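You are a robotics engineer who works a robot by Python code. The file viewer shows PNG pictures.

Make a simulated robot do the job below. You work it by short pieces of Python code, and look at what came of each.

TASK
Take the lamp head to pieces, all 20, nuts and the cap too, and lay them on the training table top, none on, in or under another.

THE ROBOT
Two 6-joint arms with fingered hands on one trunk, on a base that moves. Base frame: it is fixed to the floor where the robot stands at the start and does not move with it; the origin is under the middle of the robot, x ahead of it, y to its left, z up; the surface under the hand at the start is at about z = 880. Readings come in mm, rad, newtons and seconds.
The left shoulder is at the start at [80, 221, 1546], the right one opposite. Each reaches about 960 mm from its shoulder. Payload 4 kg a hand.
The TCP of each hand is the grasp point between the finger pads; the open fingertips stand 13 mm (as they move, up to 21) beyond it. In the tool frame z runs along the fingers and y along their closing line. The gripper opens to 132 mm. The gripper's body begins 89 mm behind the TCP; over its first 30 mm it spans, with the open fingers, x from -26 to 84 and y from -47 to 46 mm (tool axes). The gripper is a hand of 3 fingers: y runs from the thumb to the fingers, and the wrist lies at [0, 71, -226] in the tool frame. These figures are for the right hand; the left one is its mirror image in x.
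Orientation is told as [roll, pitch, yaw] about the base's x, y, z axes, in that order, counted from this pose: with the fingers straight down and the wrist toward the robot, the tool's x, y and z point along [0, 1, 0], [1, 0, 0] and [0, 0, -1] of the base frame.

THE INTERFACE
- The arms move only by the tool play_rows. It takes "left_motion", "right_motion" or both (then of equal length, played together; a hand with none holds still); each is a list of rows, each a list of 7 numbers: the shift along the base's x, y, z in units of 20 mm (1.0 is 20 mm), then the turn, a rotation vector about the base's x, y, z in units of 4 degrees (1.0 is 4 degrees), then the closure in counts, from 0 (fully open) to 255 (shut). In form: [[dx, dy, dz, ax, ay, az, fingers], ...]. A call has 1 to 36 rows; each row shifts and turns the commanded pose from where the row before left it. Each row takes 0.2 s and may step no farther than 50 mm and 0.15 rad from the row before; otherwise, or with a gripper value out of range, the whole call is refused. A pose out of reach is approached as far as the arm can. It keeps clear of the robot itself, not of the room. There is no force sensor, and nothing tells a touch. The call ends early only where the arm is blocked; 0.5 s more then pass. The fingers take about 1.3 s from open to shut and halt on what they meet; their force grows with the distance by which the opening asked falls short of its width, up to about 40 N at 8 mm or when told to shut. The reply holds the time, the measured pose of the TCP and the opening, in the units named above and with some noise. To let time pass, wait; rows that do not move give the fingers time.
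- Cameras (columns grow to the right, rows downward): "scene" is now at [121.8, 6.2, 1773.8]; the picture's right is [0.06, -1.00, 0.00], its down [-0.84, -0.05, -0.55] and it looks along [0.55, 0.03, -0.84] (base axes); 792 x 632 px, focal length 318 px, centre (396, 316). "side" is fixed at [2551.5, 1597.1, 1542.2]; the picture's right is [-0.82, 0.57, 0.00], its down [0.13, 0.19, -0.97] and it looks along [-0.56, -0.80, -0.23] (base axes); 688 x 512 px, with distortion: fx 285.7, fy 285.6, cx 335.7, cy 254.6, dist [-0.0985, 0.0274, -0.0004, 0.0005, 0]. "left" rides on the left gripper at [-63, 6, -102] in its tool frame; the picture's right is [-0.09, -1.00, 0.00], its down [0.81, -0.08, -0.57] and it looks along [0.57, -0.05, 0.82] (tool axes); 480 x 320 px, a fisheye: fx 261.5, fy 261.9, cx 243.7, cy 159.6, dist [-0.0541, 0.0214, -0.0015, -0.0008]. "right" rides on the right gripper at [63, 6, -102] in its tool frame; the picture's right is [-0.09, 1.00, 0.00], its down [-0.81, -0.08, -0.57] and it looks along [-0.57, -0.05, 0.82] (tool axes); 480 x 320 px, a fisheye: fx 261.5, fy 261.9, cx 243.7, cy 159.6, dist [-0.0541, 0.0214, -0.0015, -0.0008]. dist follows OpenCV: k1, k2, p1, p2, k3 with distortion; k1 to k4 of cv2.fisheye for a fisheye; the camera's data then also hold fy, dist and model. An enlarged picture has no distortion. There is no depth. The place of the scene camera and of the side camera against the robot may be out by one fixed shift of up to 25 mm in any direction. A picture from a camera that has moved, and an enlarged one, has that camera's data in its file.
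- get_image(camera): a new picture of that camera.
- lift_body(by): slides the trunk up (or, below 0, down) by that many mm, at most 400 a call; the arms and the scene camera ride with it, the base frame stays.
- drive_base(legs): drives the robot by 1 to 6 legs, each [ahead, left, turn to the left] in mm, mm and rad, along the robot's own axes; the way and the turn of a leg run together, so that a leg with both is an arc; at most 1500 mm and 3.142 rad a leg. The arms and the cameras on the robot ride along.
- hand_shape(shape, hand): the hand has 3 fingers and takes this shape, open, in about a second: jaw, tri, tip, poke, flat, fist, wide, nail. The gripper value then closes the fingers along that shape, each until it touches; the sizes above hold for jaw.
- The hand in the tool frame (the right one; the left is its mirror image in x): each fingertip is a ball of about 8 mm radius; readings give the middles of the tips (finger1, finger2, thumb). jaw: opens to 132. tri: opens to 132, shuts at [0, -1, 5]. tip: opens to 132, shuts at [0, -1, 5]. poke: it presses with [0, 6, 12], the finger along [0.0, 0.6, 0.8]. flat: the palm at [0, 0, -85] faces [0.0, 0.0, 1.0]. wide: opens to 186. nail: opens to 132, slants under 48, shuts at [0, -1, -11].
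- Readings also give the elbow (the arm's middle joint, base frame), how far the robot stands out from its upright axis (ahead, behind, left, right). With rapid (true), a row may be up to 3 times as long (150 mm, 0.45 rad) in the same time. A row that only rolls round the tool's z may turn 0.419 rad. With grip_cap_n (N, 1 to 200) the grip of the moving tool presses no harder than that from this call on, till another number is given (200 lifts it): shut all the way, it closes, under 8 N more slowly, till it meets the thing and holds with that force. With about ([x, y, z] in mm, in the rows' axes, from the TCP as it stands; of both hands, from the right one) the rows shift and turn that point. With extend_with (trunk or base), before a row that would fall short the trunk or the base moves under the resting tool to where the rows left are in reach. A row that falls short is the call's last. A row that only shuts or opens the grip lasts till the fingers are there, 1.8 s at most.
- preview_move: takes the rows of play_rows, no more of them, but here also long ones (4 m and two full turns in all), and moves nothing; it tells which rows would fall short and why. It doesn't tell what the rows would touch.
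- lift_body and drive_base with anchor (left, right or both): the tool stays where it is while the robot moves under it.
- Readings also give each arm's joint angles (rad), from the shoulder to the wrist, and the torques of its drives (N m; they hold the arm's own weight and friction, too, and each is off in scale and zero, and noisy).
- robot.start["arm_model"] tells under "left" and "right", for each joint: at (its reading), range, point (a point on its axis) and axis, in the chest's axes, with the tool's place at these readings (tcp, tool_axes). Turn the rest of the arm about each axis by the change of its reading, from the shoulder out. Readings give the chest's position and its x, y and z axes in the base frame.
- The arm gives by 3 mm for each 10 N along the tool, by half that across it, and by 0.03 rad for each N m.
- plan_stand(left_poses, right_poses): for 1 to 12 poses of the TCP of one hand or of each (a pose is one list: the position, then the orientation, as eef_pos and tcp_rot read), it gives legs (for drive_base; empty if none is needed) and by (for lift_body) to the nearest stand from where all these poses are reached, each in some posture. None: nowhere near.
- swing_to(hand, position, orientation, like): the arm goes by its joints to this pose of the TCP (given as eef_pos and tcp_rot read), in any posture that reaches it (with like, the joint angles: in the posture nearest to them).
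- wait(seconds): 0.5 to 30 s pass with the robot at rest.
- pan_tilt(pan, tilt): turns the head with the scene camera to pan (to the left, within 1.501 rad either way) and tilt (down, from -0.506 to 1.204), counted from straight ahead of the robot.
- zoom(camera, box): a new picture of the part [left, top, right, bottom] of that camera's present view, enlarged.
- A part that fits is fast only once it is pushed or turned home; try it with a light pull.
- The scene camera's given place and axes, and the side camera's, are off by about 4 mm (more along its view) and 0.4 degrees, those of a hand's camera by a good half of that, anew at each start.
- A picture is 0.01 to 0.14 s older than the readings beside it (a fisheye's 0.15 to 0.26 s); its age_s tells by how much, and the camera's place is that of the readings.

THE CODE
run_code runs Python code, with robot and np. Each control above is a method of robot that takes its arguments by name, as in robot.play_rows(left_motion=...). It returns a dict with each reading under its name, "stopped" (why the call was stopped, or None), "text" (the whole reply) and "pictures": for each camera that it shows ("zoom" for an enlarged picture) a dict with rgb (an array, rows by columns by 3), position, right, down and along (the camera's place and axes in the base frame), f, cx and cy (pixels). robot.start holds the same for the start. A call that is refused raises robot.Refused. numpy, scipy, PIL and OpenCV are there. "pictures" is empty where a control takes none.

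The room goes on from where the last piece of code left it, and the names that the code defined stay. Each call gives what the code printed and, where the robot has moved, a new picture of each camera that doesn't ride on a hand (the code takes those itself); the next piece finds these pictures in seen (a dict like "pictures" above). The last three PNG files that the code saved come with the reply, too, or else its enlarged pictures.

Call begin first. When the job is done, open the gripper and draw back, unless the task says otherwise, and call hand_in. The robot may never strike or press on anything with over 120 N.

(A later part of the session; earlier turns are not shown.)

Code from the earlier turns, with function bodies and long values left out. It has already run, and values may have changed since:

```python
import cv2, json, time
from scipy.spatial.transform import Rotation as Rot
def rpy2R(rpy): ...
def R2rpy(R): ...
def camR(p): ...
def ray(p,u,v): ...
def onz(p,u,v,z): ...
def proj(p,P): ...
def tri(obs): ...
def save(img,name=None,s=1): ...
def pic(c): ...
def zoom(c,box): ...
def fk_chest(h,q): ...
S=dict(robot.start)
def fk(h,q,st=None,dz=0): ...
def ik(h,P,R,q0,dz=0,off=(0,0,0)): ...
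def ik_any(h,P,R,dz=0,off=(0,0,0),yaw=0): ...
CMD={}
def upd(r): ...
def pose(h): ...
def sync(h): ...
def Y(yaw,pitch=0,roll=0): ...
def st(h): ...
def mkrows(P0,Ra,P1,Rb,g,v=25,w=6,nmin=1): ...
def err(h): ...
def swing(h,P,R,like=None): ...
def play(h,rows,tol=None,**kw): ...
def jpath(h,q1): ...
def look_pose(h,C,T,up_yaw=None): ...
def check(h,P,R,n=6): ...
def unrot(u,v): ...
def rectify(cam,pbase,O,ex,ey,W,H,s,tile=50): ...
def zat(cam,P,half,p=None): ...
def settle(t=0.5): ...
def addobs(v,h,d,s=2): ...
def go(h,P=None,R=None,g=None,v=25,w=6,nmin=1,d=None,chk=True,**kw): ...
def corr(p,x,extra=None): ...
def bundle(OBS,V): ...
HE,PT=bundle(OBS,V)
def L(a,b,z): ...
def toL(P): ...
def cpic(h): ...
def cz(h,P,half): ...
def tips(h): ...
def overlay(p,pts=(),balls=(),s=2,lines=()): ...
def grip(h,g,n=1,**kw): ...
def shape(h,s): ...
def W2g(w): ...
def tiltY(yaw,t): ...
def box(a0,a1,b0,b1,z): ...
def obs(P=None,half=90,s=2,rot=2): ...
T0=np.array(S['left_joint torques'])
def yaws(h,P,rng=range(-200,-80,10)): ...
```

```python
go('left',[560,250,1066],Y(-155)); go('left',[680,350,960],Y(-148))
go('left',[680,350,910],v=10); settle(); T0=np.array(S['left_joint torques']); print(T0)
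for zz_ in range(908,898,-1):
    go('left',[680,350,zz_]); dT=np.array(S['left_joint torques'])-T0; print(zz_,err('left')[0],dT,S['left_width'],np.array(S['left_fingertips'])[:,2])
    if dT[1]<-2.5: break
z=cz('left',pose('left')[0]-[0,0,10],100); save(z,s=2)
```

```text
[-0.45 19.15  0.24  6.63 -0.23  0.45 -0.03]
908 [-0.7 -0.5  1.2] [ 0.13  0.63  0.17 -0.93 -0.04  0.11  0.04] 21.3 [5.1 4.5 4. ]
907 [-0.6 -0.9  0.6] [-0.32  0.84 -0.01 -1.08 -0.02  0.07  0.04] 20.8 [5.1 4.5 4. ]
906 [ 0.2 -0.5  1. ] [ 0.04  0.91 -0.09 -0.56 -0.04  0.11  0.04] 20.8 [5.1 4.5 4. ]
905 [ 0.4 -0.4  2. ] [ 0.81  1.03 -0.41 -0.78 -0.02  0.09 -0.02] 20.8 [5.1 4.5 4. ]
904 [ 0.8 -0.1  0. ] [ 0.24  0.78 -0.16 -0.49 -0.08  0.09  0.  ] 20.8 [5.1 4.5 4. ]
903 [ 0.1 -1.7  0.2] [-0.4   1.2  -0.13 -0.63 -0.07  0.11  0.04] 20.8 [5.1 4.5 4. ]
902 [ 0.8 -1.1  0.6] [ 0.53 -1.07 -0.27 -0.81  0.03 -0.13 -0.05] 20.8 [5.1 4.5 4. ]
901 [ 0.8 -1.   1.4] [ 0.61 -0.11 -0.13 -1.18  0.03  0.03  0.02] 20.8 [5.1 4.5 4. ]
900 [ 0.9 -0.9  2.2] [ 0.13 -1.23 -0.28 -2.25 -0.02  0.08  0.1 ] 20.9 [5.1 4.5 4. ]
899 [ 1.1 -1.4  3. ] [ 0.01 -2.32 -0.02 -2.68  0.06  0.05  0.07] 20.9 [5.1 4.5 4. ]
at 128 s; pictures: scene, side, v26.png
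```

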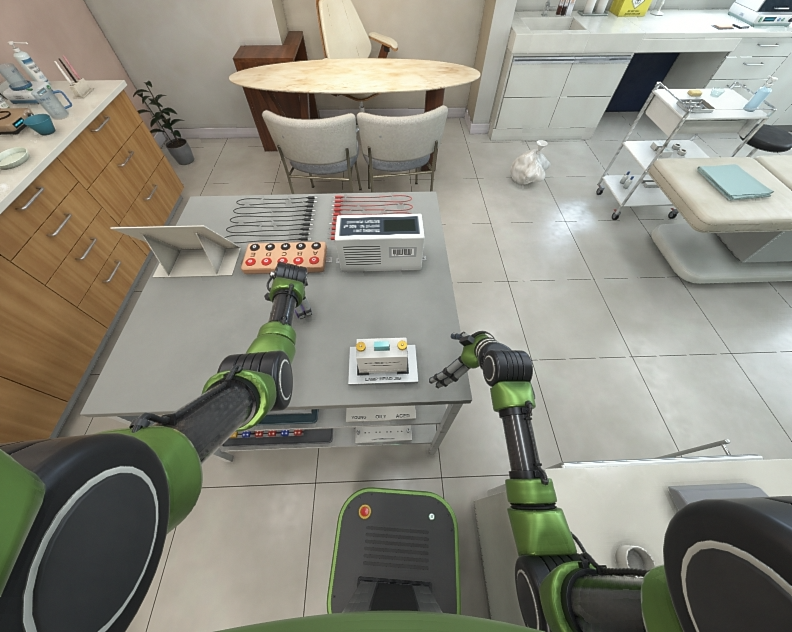

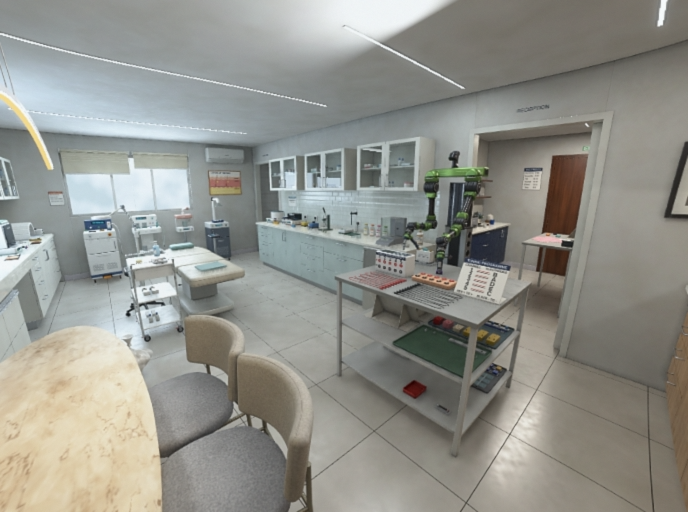

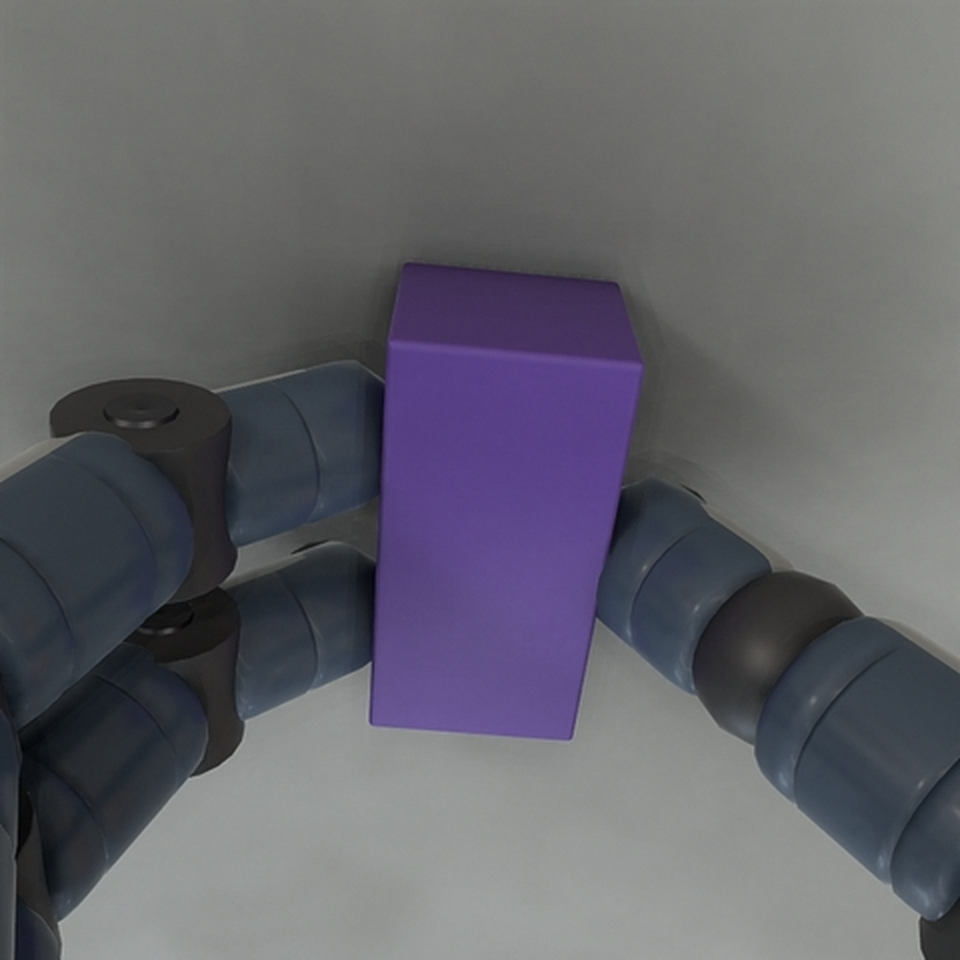

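```python
ZT=882.
go('left',[680,350,901.5]); grip('left',W2g(44)); go('left',d=[0,0,40],v=10); go('left',[620,280,1060],Y(-160))
def nutpose(b,yaw,z,oy=1.4):
    R=Y(yaw); return L(0,b,z)-R[:,1]*oy,R
print(yaws('left',L(0,-55,1013),range(-205,-90,5)))
go('left',*nutpose(-55,-185,1060)); grip('left',W2g(36)); go('left',*nutpose(-55,-185,1030),v=10); settle(); print(err('left'))
def circ(a,b,z,r): return [L(a+r*np.cos(t),b+r*np.sin(t),z) for t in np.linspace(0,2*np.pi,37)]
z=cz('left',L(0,-55,1010),70); save(overlay(z,balls=tips('left'),lines=[circ(0,-55,1010.3,13)]))
z=obs(L(0,-55,1010),50)
```

```text
(-195, -105)
(array([ 1.04, -2.64, -0.4 ]), array([ 0.11, -0.07,  0.04]))
at 139 s; pictures: scene, side, v27.png, v28.png
```

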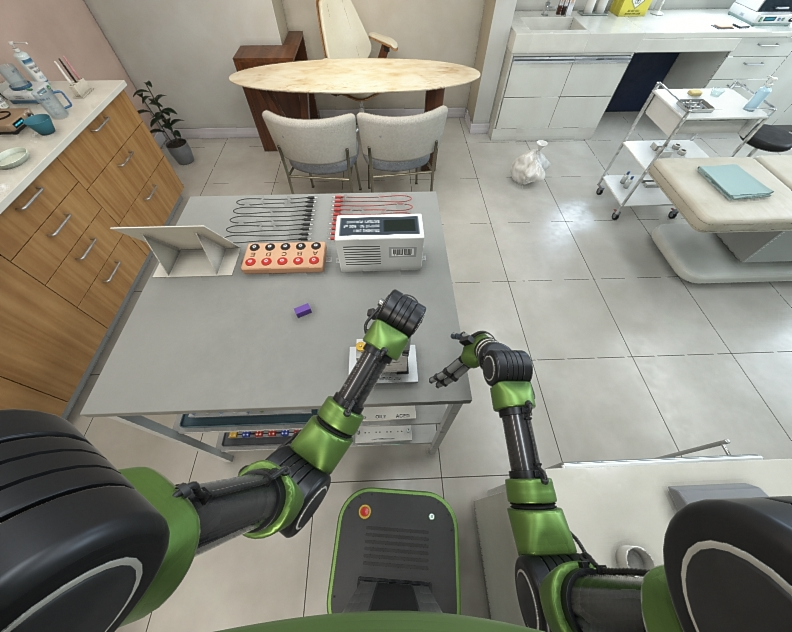

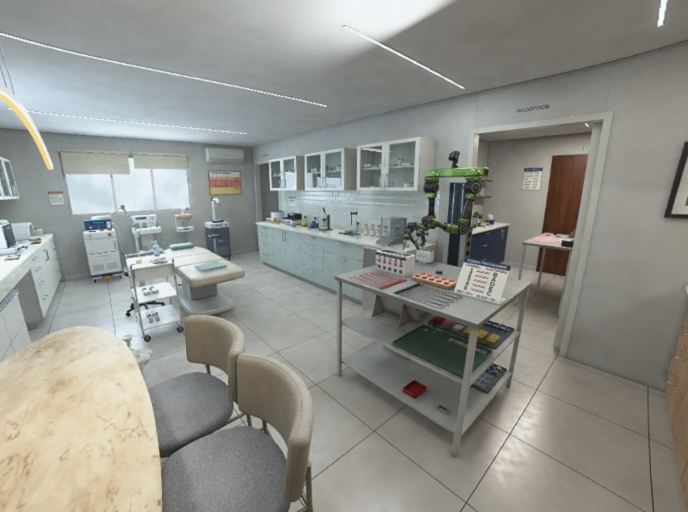

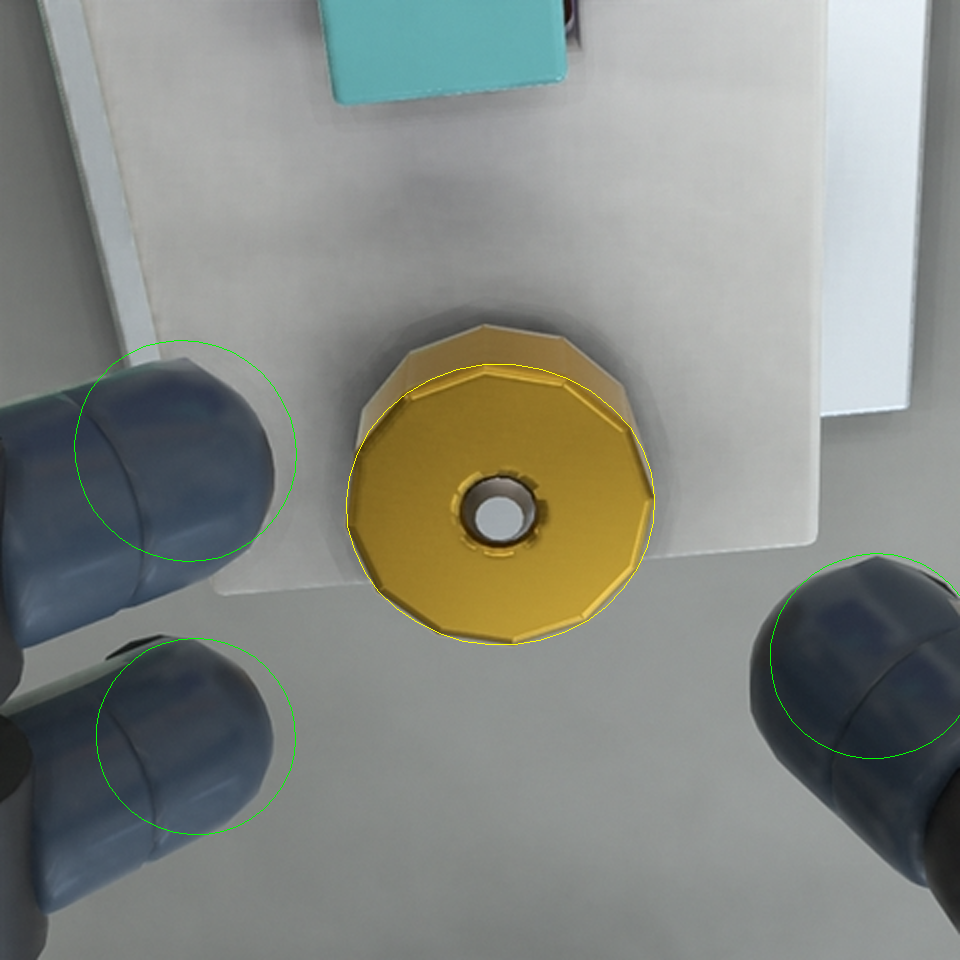

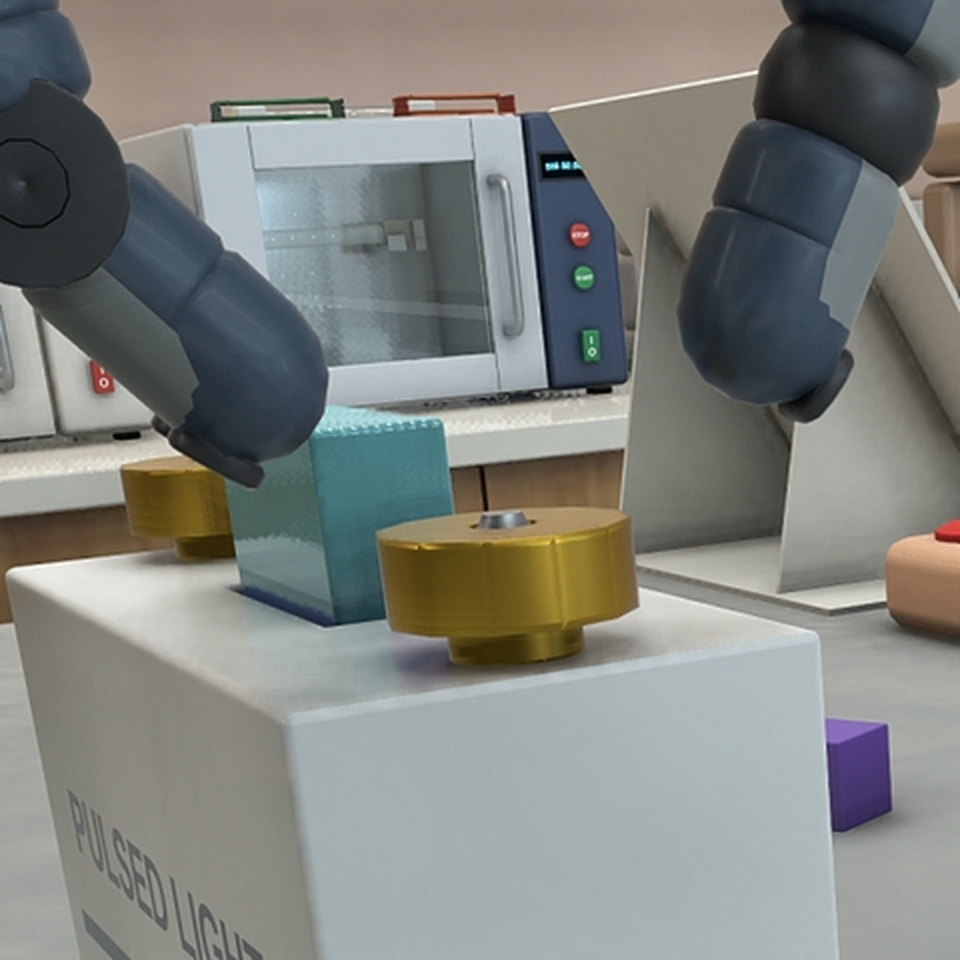

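```python
CO={'left':np.array([-63.3,5.6,-103.4]),'right':np.array([63.4,6.0,-102.5])}
def tcp_est(h):
    p=pic(h); P,R=pose(h); return (P+p['position']-R@CO[h])/2
def fine(h,P,R=None,v=10,it=1,**kw):
    "move there and take out the tracker's offset"
    go(h,P,R,v=v,**kw)
    for i in range(it):
        settle(); e=tcp_est(h)-np.array(P); Rm=pose(h)[1]; Rc=CMD[h][1]
        if np.linalg.norm(e)<0.9: break
        CMD[h]=(np.array(P)+e*0.8,Rc); go(h,P,Rc)
    return e
def arc(h,b,y0,y1,z0,z1,g,step=5,oy=1.4,**kw):
    n=int(np.ceil(abs(y1-y0)/step)); rows=[]; P,R=CMD[h]
    for t in np.linspace(0,1,n+1)[1:]:
        P1,R1=nutpose(b,y0+(y1-y0)*t,z0+(z1-z0)*t,oy); rows+=mkrows(P,R,P1,R1,g,45,8.5); P,R=P1,R1
    return play(h,rows,**kw)
print(fine('left',*nutpose(-55,-190,1030)))
go('left',*nutpose(-55,-190,1013),v=5); print(err('left'))
T0=np.array(S['left_joint torques'])
grip('left',255,grip_cap_n=20); print(S['left_width'],S['left_fingertips'],err('left'),np.array(S['left_joint torques'])-T0)
za=cz('right',L(0,-55,960),100); ia=np.rot90(za['rgb'],2)
zl=cz('left',L(0,-55,1010),70)
arc('left',-55,-190,-160,1013,1013.2,255,step=3); settle(); print(S['left_width'],S['left_fingertips'],err('left'),np.array(S['left_joint torques'])-T0)
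zb=cz('right',L(0,-55,960),100); ib=np.rot90(zb['rgb'],2)
zm=cz('left',L(0,-55,1010),70)
save(np.vstack([np.hstack([ia,ib]),np.hstack([zl['rgb'],zm['rgb']])]),s=1.4)
```

```text
[ 0.26 -2.5  -0.18]
(array([0.15, 0.58, 1.3 ]), array([ 0.06, -0.01,  0.51]))
16.7 [[-12.3, 14.5, 4.7], [12.2, 15.3, 4.9], [-0.7, -15.8, 3.0]] (array([0.15, 0.68, 1.3 ]), array([ 0.06, -0.01,  0.51])) [-0.37 -0.33 -0.27  0.37 -0.04 -0.01 -0.02]
15.1 [[-11.6, 11.7, 4.9], [12.2, 12.8, 4.4], [0.1, -12.5, 0.6]] (array([-0.08,  0.86,  2.3 ]), array([-0.01, -0.13,  0.26])) [ 0.26  0.1  -0.49 -1.15 -0.54  0.01  0.  ]
at 146 s; pictures: scene, side, v29.png
```

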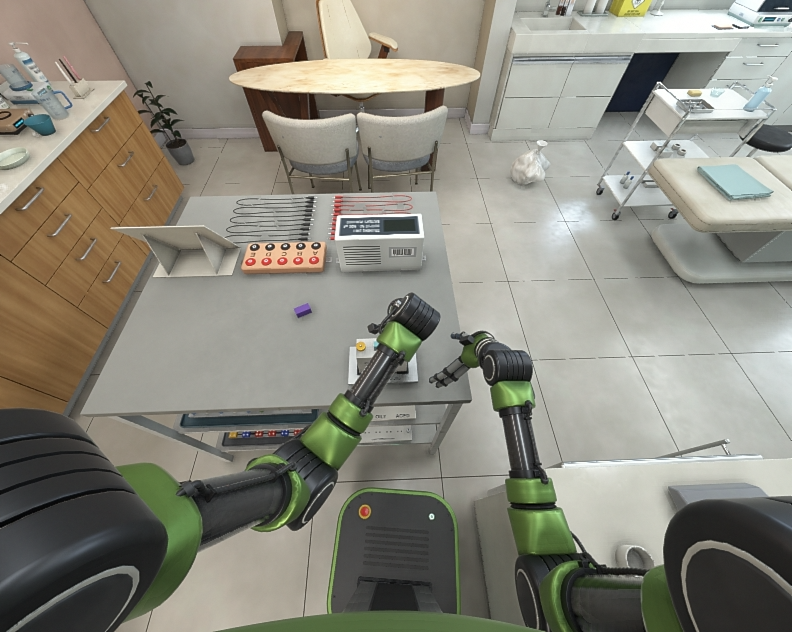

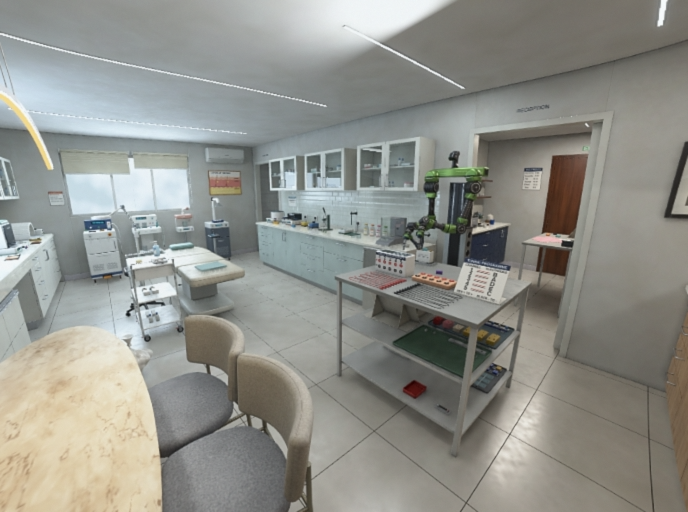

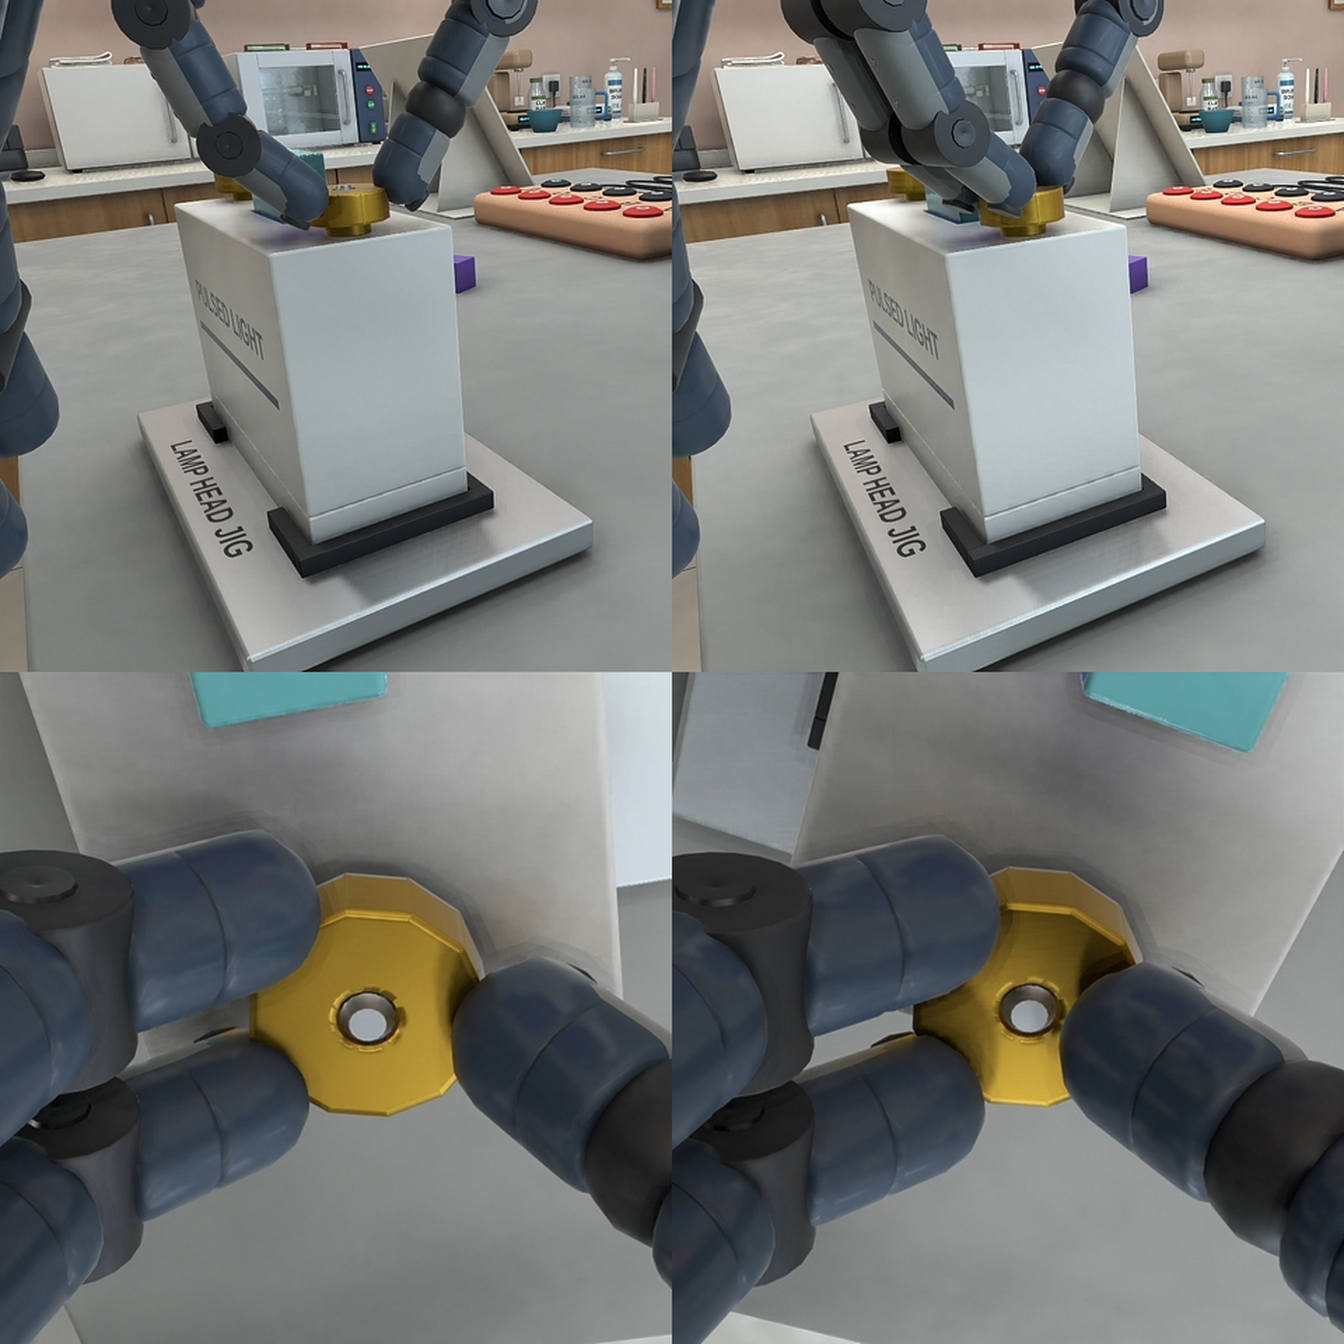

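```python
GO=W2g(32)
grip('left',GO); arc('left',-55,-160,-190,1013.2,1013,GO,step=6)
go('left',*nutpose(-55,-190,1010),v=2); settle(); print(err('left'))
T0=np.array(S['left_joint torques'])
grip('left',255,grip_cap_n=15); print(S['left_width'],S['left_fingertips'],err('left'),np.array(S['left_joint torques'])-T0)
za=cz('right',L(0,-55,1005),50); ia=np.rot90(za['rgb'],2)
zl=cz('left',L(0,-55,1010),70)
arc('left',-55,-190,-145,1010,1010.2,255,step=3); settle(); print(S['left_width'],S['left_fingertips'],err('left'),np.array(S['left_joint torques'])-T0)
zb=cz('right',L(0,-55,1005),50); ib=np.rot90(zb['rgb'],2)
zm=cz('left',L(0,-55,1010),70)
save(np.vstack([np.hstack([ia,ib]),np.hstack([zl['rgb'],zm['rgb']])]),s=1.4)
```

```text
(array([1.95, 1.28, 1.  ]), array([ 0.28, -0.05,  0.34]))
19.1 [[-13.1, 16.2, 5.1], [12.2, 17.5, 5.4], [0.4, -16.9, 3.2]] (array([1.15, 1.88, 1.8 ]), array([0.3 , 0.06, 0.34])) [-0.62 -0.64 -0.43  0.25  0.19 -0.2   0.01]
19.0 [[-12.0, 15.1, 5.0], [11.9, 16.5, 4.2], [0.4, -16.9, 3.2]] (array([ 1.19,  1.13, -0.5 ]), array([-0.18,  0.15,  0.39])) [-0.55  2.37 -0.15 -0.67  0.    0.03  0.08]
at 155 s; pictures: scene, side, v30.png
```

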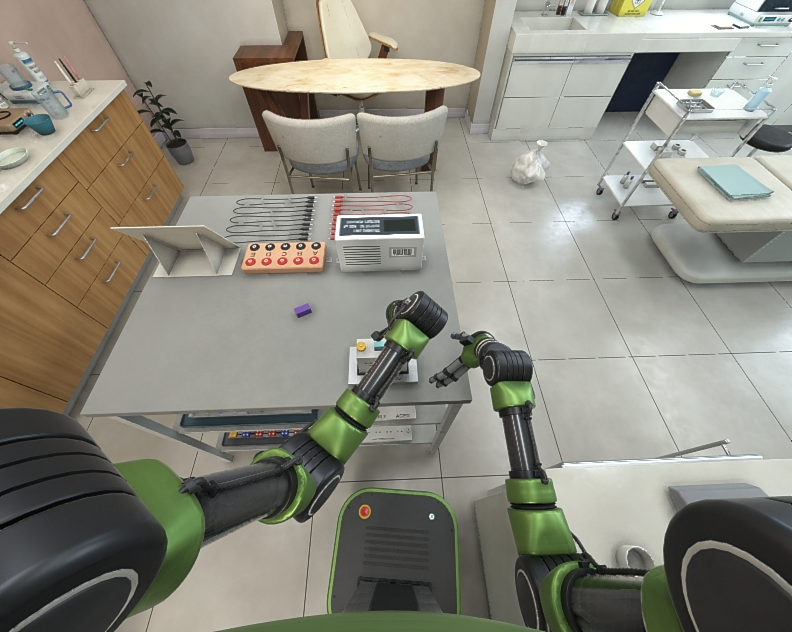

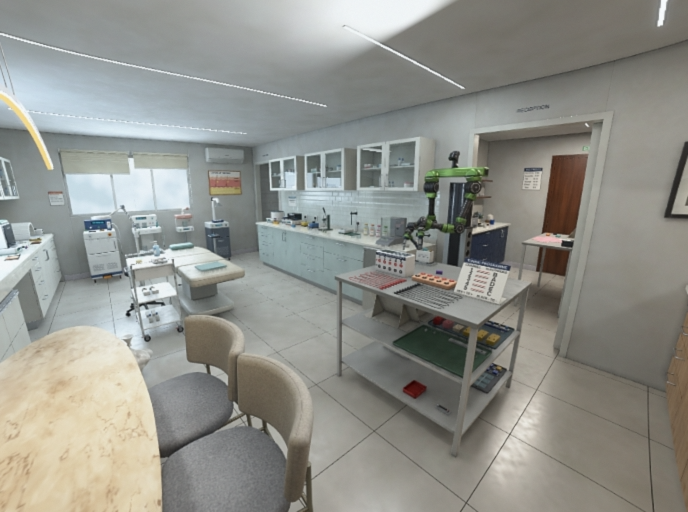

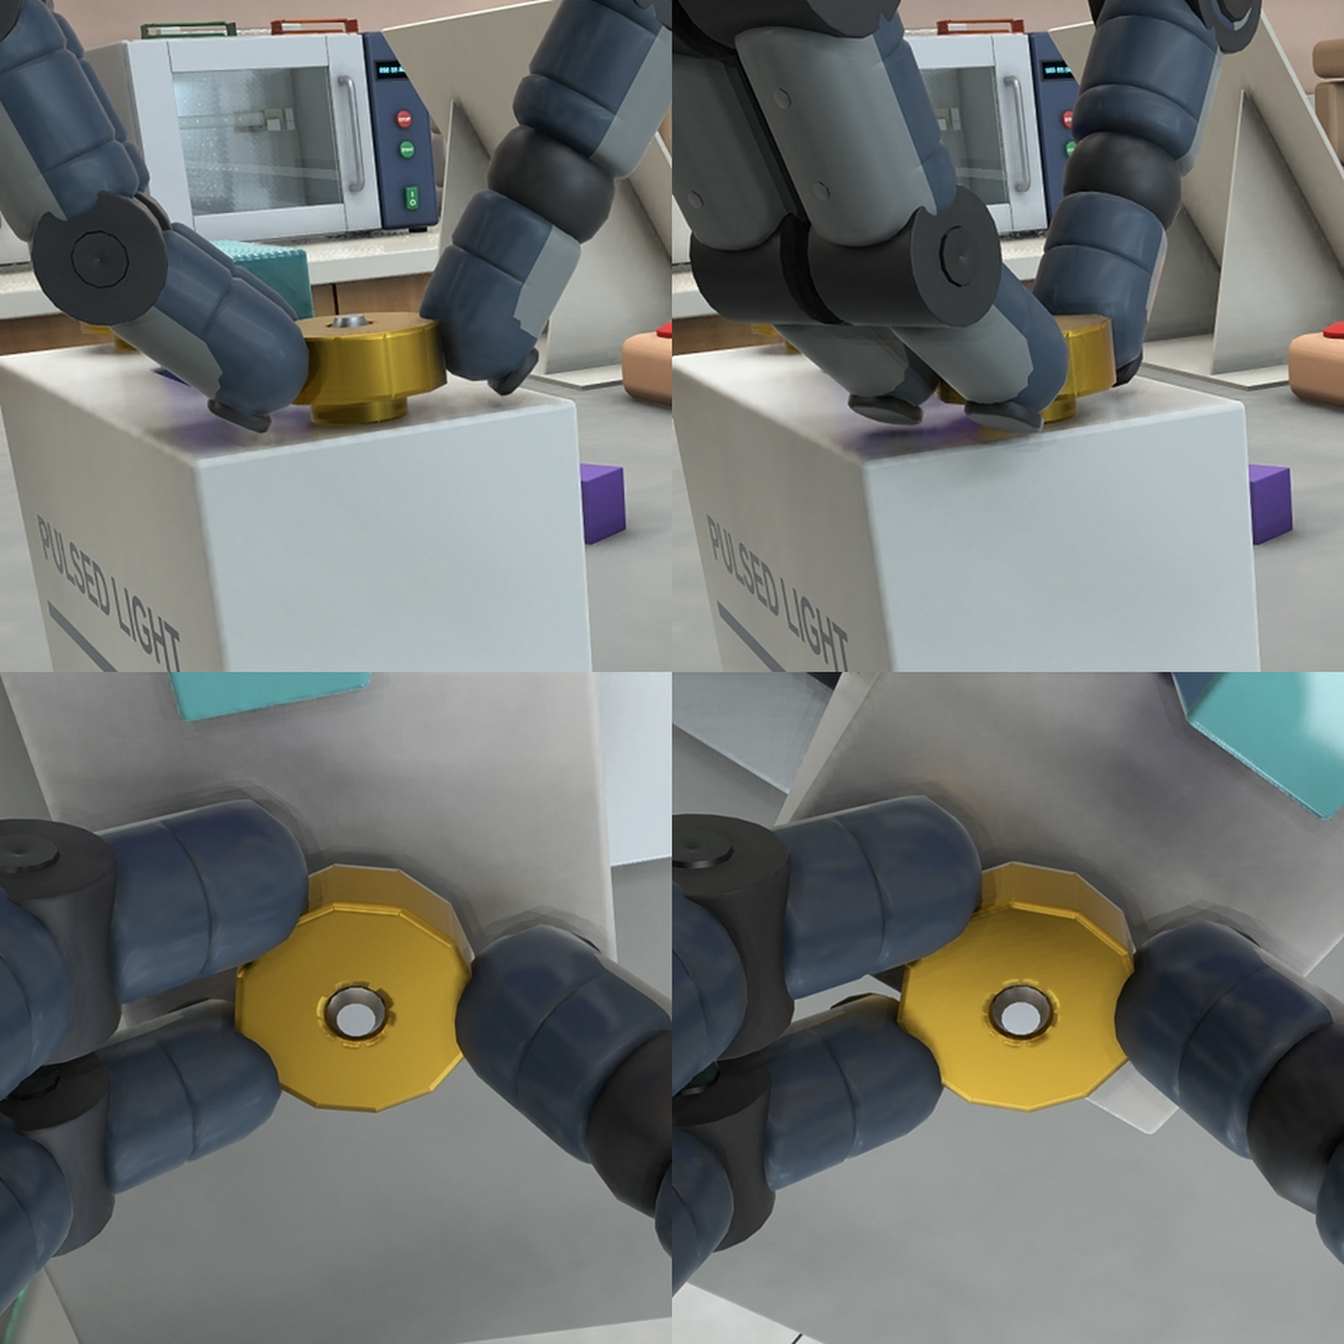

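```python
def nutview():
    z=zoom('right',NB); z['tcp']=pose('right'); return corr(z,HE['right'])
uv=proj(pic('right'),L(0,-55,1008))[0]; NB=[uv[0]-30,uv[1]-30,uv[0]+30,uv[1]+30]
def stroke(h,b,y0,y1,z,dz,cap=15,lift=0):
    grip(h,255,grip_cap_n=cap); w0=S[h+'_width']
    arc(h,b,y0,y1,z,z+dz,255,step=4); w1=S[h+'_width']; e=err(h)[0]; T=np.array(S[h+'_joint torques'])
    grip(h,GO); arc(h,b,y1,y0,z+dz,z+dz,GO,step=7)
    print(f'z {z:.1f} w {w0} {w1}',e,T)
arc('left',-55,-145,-120,1010.2,1010.3,255,step=3); print(S['left_width'])
grip('left',GO); arc('left',-55,-120,-190,1010.3,1010.3,GO,step=7)
NV=[nutview()]
zz_=1010.3
for i in range(3):
    stroke('left',-55,-190,-120,zz_,0.3); zz_+=0.3; NV.append(nutview())
ims=[np.rot90(z['rgb'],2) for z in NV]
save(np.vstack([np.hstack(ims[:2]),np.hstack(ims[2:])]),s=1.4)
```

```text
19.0
z 1010.3 w 18.3 16.9 [ 0.03  0.53 -0.2 ] [ 0.13 15.39 -0.21  5.99 -0.9   0.09 -0.05]
z 1010.6 w 16.3 17.2 [-1.07  0.23  0.7 ] [ 0.03 17.14  0.11  6.63 -0.73  0.67  0.26]
z 1010.9 w 15.7 16.7 [ 0.63  0.33 -1.1 ] [ 1.52 16.06 -0.14  6.41 -1.39  0.1   0.02]
at 191 s; pictures: scene, side, v31.png
```

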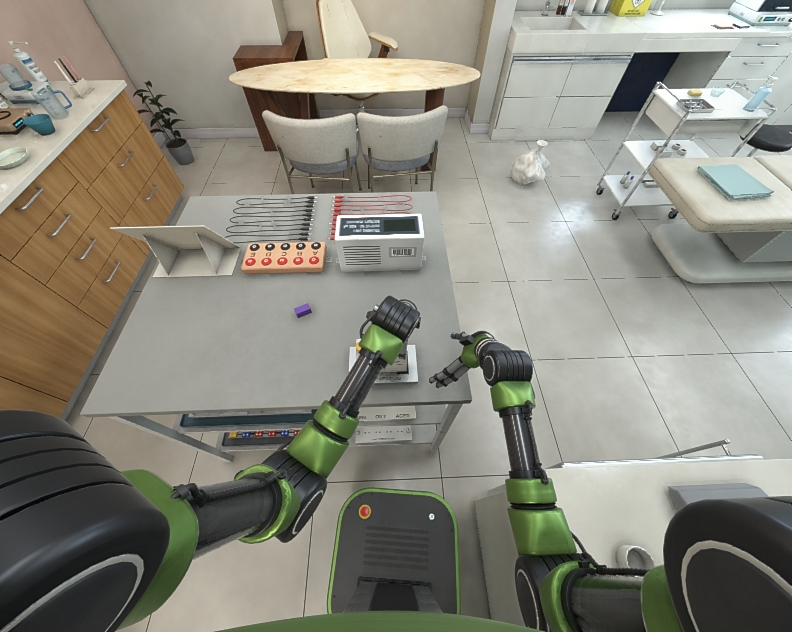

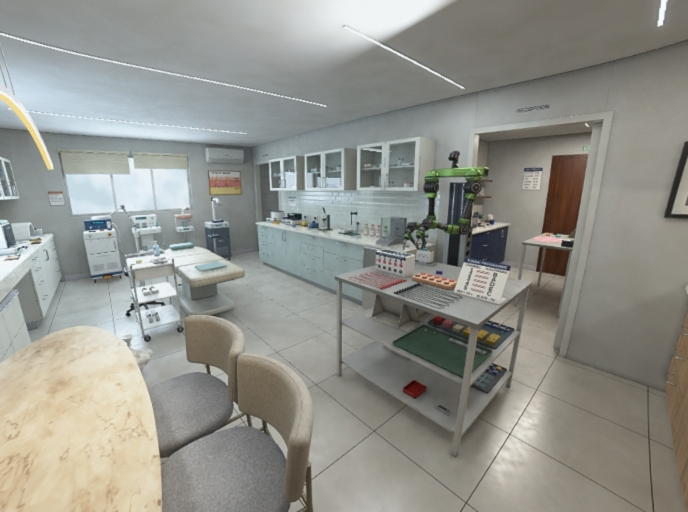

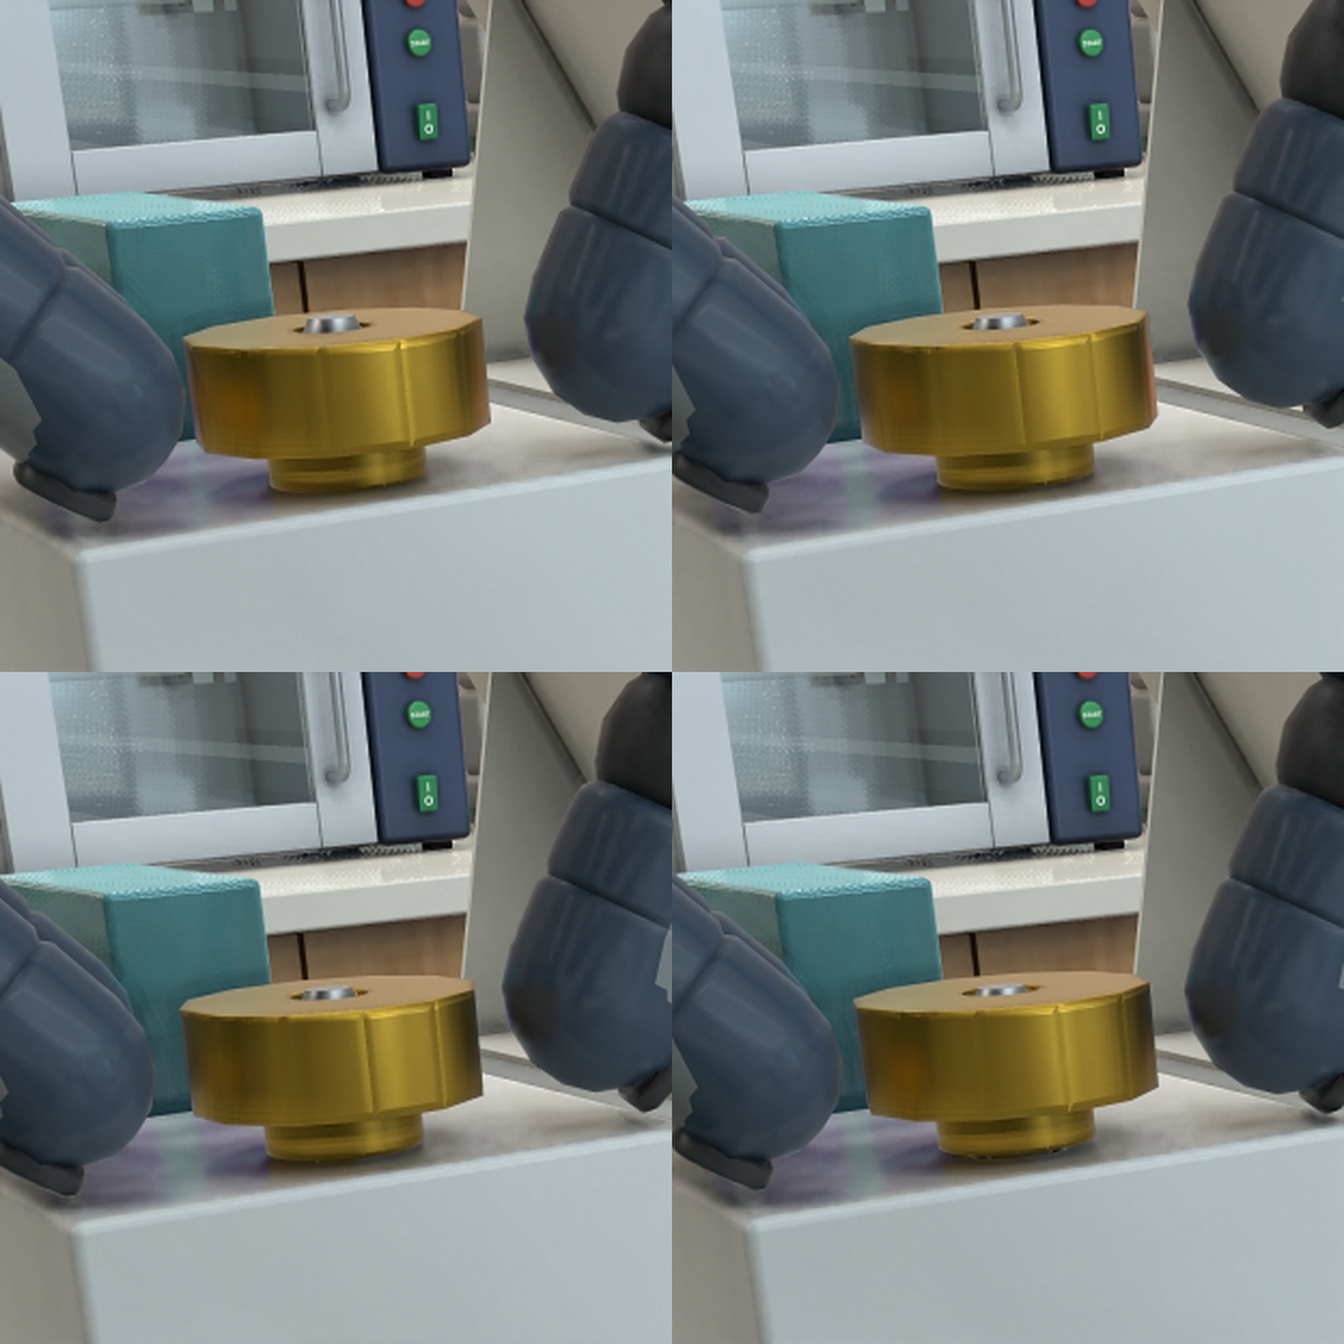

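```python
def nut_top(z,b):
    "height of the nut's far top rim, from the yellow mask"
    im=z['rgb'].astype(float); 
    zs_=np.arange(1030,1000,-0.05); out=[]
    for a in (-6,5):
        d=L(0,b,1010)-z['position']; d[2]=0; d/=np.linalg.norm(d); n=np.array([d[1],-d[0],0])
        P=np.array([L(0,b,q)+n*a+d*np.sqrt(12.7**2-a*a) for q in zs_]); uv=proj(z,P)
        from scipy.ndimage import map_coordinates
        c=np.array([map_coordinates(im[...,k],[uv[:,1],uv[:,0]],order=1) for k in range(3)]).T
        m=(c[:,0]-c[:,2]>45)&(c[:,1]>0.68*c[:,0])&(c[:,0]>110)
        k=np.convolve(m,np.ones(30),'valid'); i=np.argmax(k>=29); out.append(zs_[i])
    return np.array(out)
for z in NV: print(nut_top(z,-55))
t0=time.time()
zz_=1010.6
for i in range(8):
    stroke('left',-55,-190,-120,zz_,0.19); zz_+=0.19; NV.append(nutview()); print(nut_top(NV[-1],-55))
print(time.time()-t0)
ims=[np.rot90(z['rgb'],2) for z in NV[-7::2]]
save(np.vstack([np.hstack(ims[:2]),np.hstack(ims[2:])]),s=1.2)
```

```text
[1030.  1012.1]
[1030.   1012.35]
[1030.   1011.95]
[1030.  1011.9]
z 1010.6 w 20.7 19.7 [ 0.73  0.93 -0.19] [ 1.08 16.04  0.19  5.95 -0.85  0.57  0.19]
[1009.9 1012.5]
z 1010.8 w 16.3 16.0 [ 0.53  2.93 -1.58] [ 1.61 15.58  0.13  6.27 -1.28 -0.31 -0.21]
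[1030.  1009.7]
z 1011.0 w 19.9 18.3 [-0.07  2.03 -1.47] [ 1.39 16.16  0.09  6.67 -1.31  0.26  0.08]
[1010.35 1011.95]
z 1011.2 w 15.3 16.0 [ 0.73  1.23 -1.66] [ 0.99 14.38  0.12  5.18 -1.53 -0.33 -0.15]
[1010.65 1012.25]
z 1011.4 w 18.7 17.9 [-1.07  0.83 -1.65] [ 2.05 15.76  0.01  6.46 -1.61  0.2   0.09]
[1011.15 1010.25]
z 1011.6 w 17.9 18.1 [-0.17  0.33 -2.24] [ 1.36 14.83  0.13  5.55 -1.51  0.05 -0.02]
[1030.   1011.95]
z 1011.7 w 18.6 19.4 [ 0.83  1.03 -2.43] [ 2.48 15.22  0.05  5.94 -1.83  0.11 -0.06]
[1011.65 1012.3 ]
z 1011.9 w 17.7 17.9 [-1.17  2.23 -1.42] [ 2.29 15.4   0.18  5.88 -1.59  0.   -0.05]
[1011.75 1012.65]
213.935795545578
at 266 s; pictures: scene, side, v32.png
```

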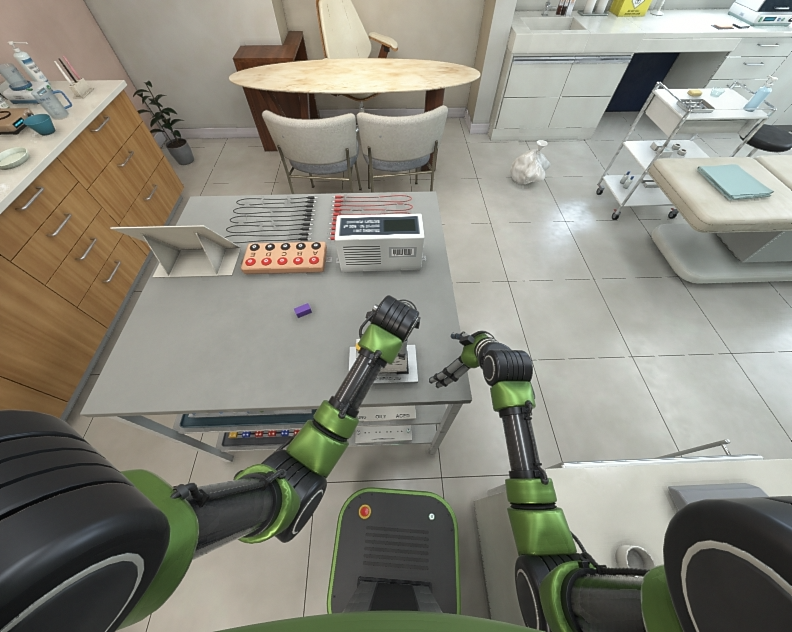

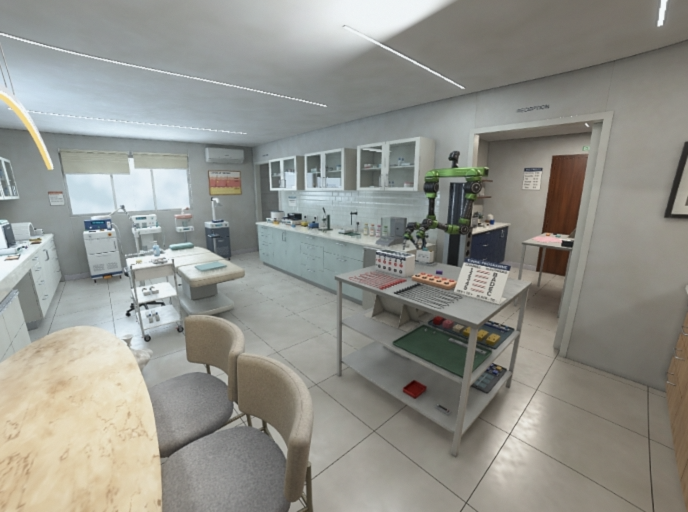

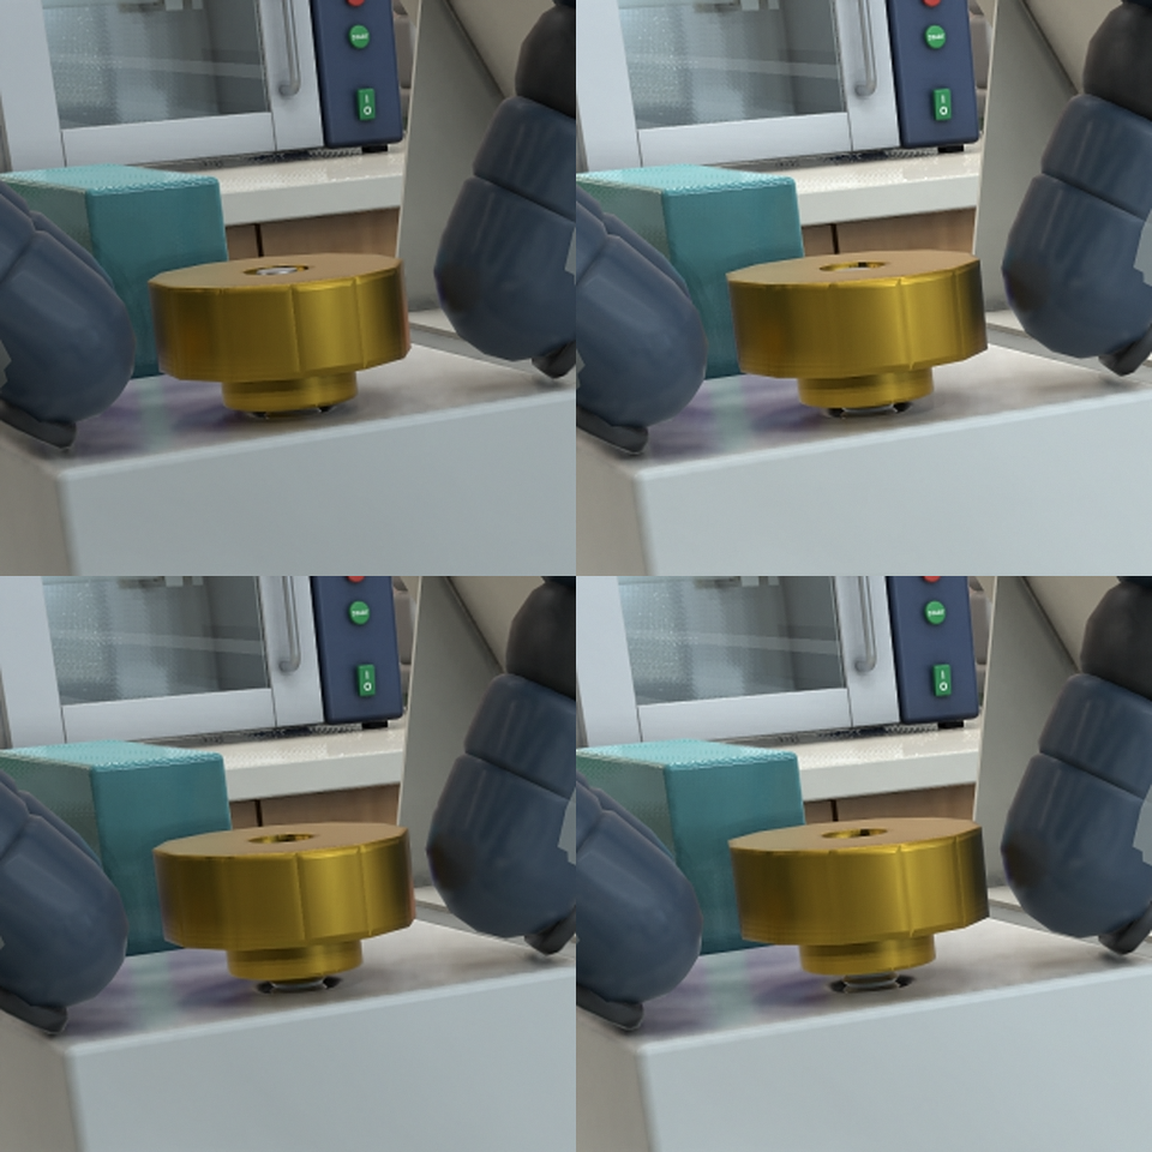

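```python
from scipy.ndimage import map_coordinates
def nut_z(z,b):
    "height of the knob's near lower rim"
    im=z['rgb'].astype(float); zs_=np.arange(990,1030,0.05); out=[]
    d=L(0,b,1010)-z['position']; d[2]=0; d/=np.linalg.norm(d); n=np.array([d[1],-d[0],0])
    for a in (-9.5,-8.5,8.5,9.5):
        P=np.array([L(0,b,q)+n*a-d*np.sqrt(12.7**2-a*a) for q in zs_]); uv=proj(z,P)
        c=np.array([map_coordinates(im[...,k],[uv[:,1],uv[:,0]],order=1) for k in range(3)]).T
        m=(c[:,2]<0.5*c[:,0])&(c[:,0]>35)
        k=np.convolve(m,np.ones(60),'valid'); i=np.argmax(k>=59); out.append(zs_[i])
    return round(float(np.median(out)),2)
print([nut_z(z,-55) for z in NV])
def recentre(h,gain=0.7):
    P,R=CMD[h]; e=tcp_est(h)-P; er=Rot.from_matrix(pose(h)[1]@R.T).as_rotvec()
    CMD[h]=(P+gain*e,Rot.from_rotvec(er*0.5).as_matrix()@R); go(h,P,R); return e
print(recentre('left'))
for i in range(6):
    stroke('left',-55,-190,-120,CMD['left'][0][2],0.19); e=recentre('left'); NV.append(nutview()); print('   ',e,nut_z(NV[-1],-55))
ims=[np.rot90(z['rgb'],2) for z in NV[-3::2]]
save(np.hstack(ims),s=1.2)
```

```text
[1001.05, 1001.37, 1001.5, 1001.92, 1002.17, 1002.22, 1002.42, 1002.6, 1002.87, 1001.4, 1002.7, 1003.6]
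[-0.26  3.88 -1.48]
z 1012.1 w 19.4 17.8 [ 0.73 -0.97 -1.01] [ 1.2  13.87 -0.14  5.34 -1.4  -0.69 -0.29]
    [-0.39  1.95 -1.46] 1003.6
z 1012.3 w 17.6 16.2 [ 1.03 -0.57  0.4 ] [-1.92 13.45  0.07  6.24 -0.12 -0.37 -0.06]
    [-1.66 -0.98 -0.84] 1003.72
z 1012.5 w 17.8 15.9 [0.23 1.93 1.01] [ 0.13 17.63  0.15  7.05 -0.85  0.25  0.08]
    [ 1.15  0.49 -0.45] 1003.7
z 1012.7 w 14.9 15.0 [ 1.73 -0.47  0.12] [ 0.64 15.61 -0.03  5.94 -0.75 -0.04  0.  ]
    [-0.02  0.95  1.04] 1003.95
z 1012.9 w 19.0 18.1 [-0.67 -0.57 -0.57] [-0.33 14.19 -0.19  5.49 -0.53 -0.55 -0.27]
    [-0.55 -0.5  -0.  ] 1004.25
z 1013.1 w 18.6 18.0 [ 0.73  0.33 -0.56] [-0.19 13.25 -0.05  5.63 -0.29 -0.44 -0.19]
    [ 0.02  0.89 -1.32] 1004.4
at 327 s; pictures: scene, side, v33.png
```

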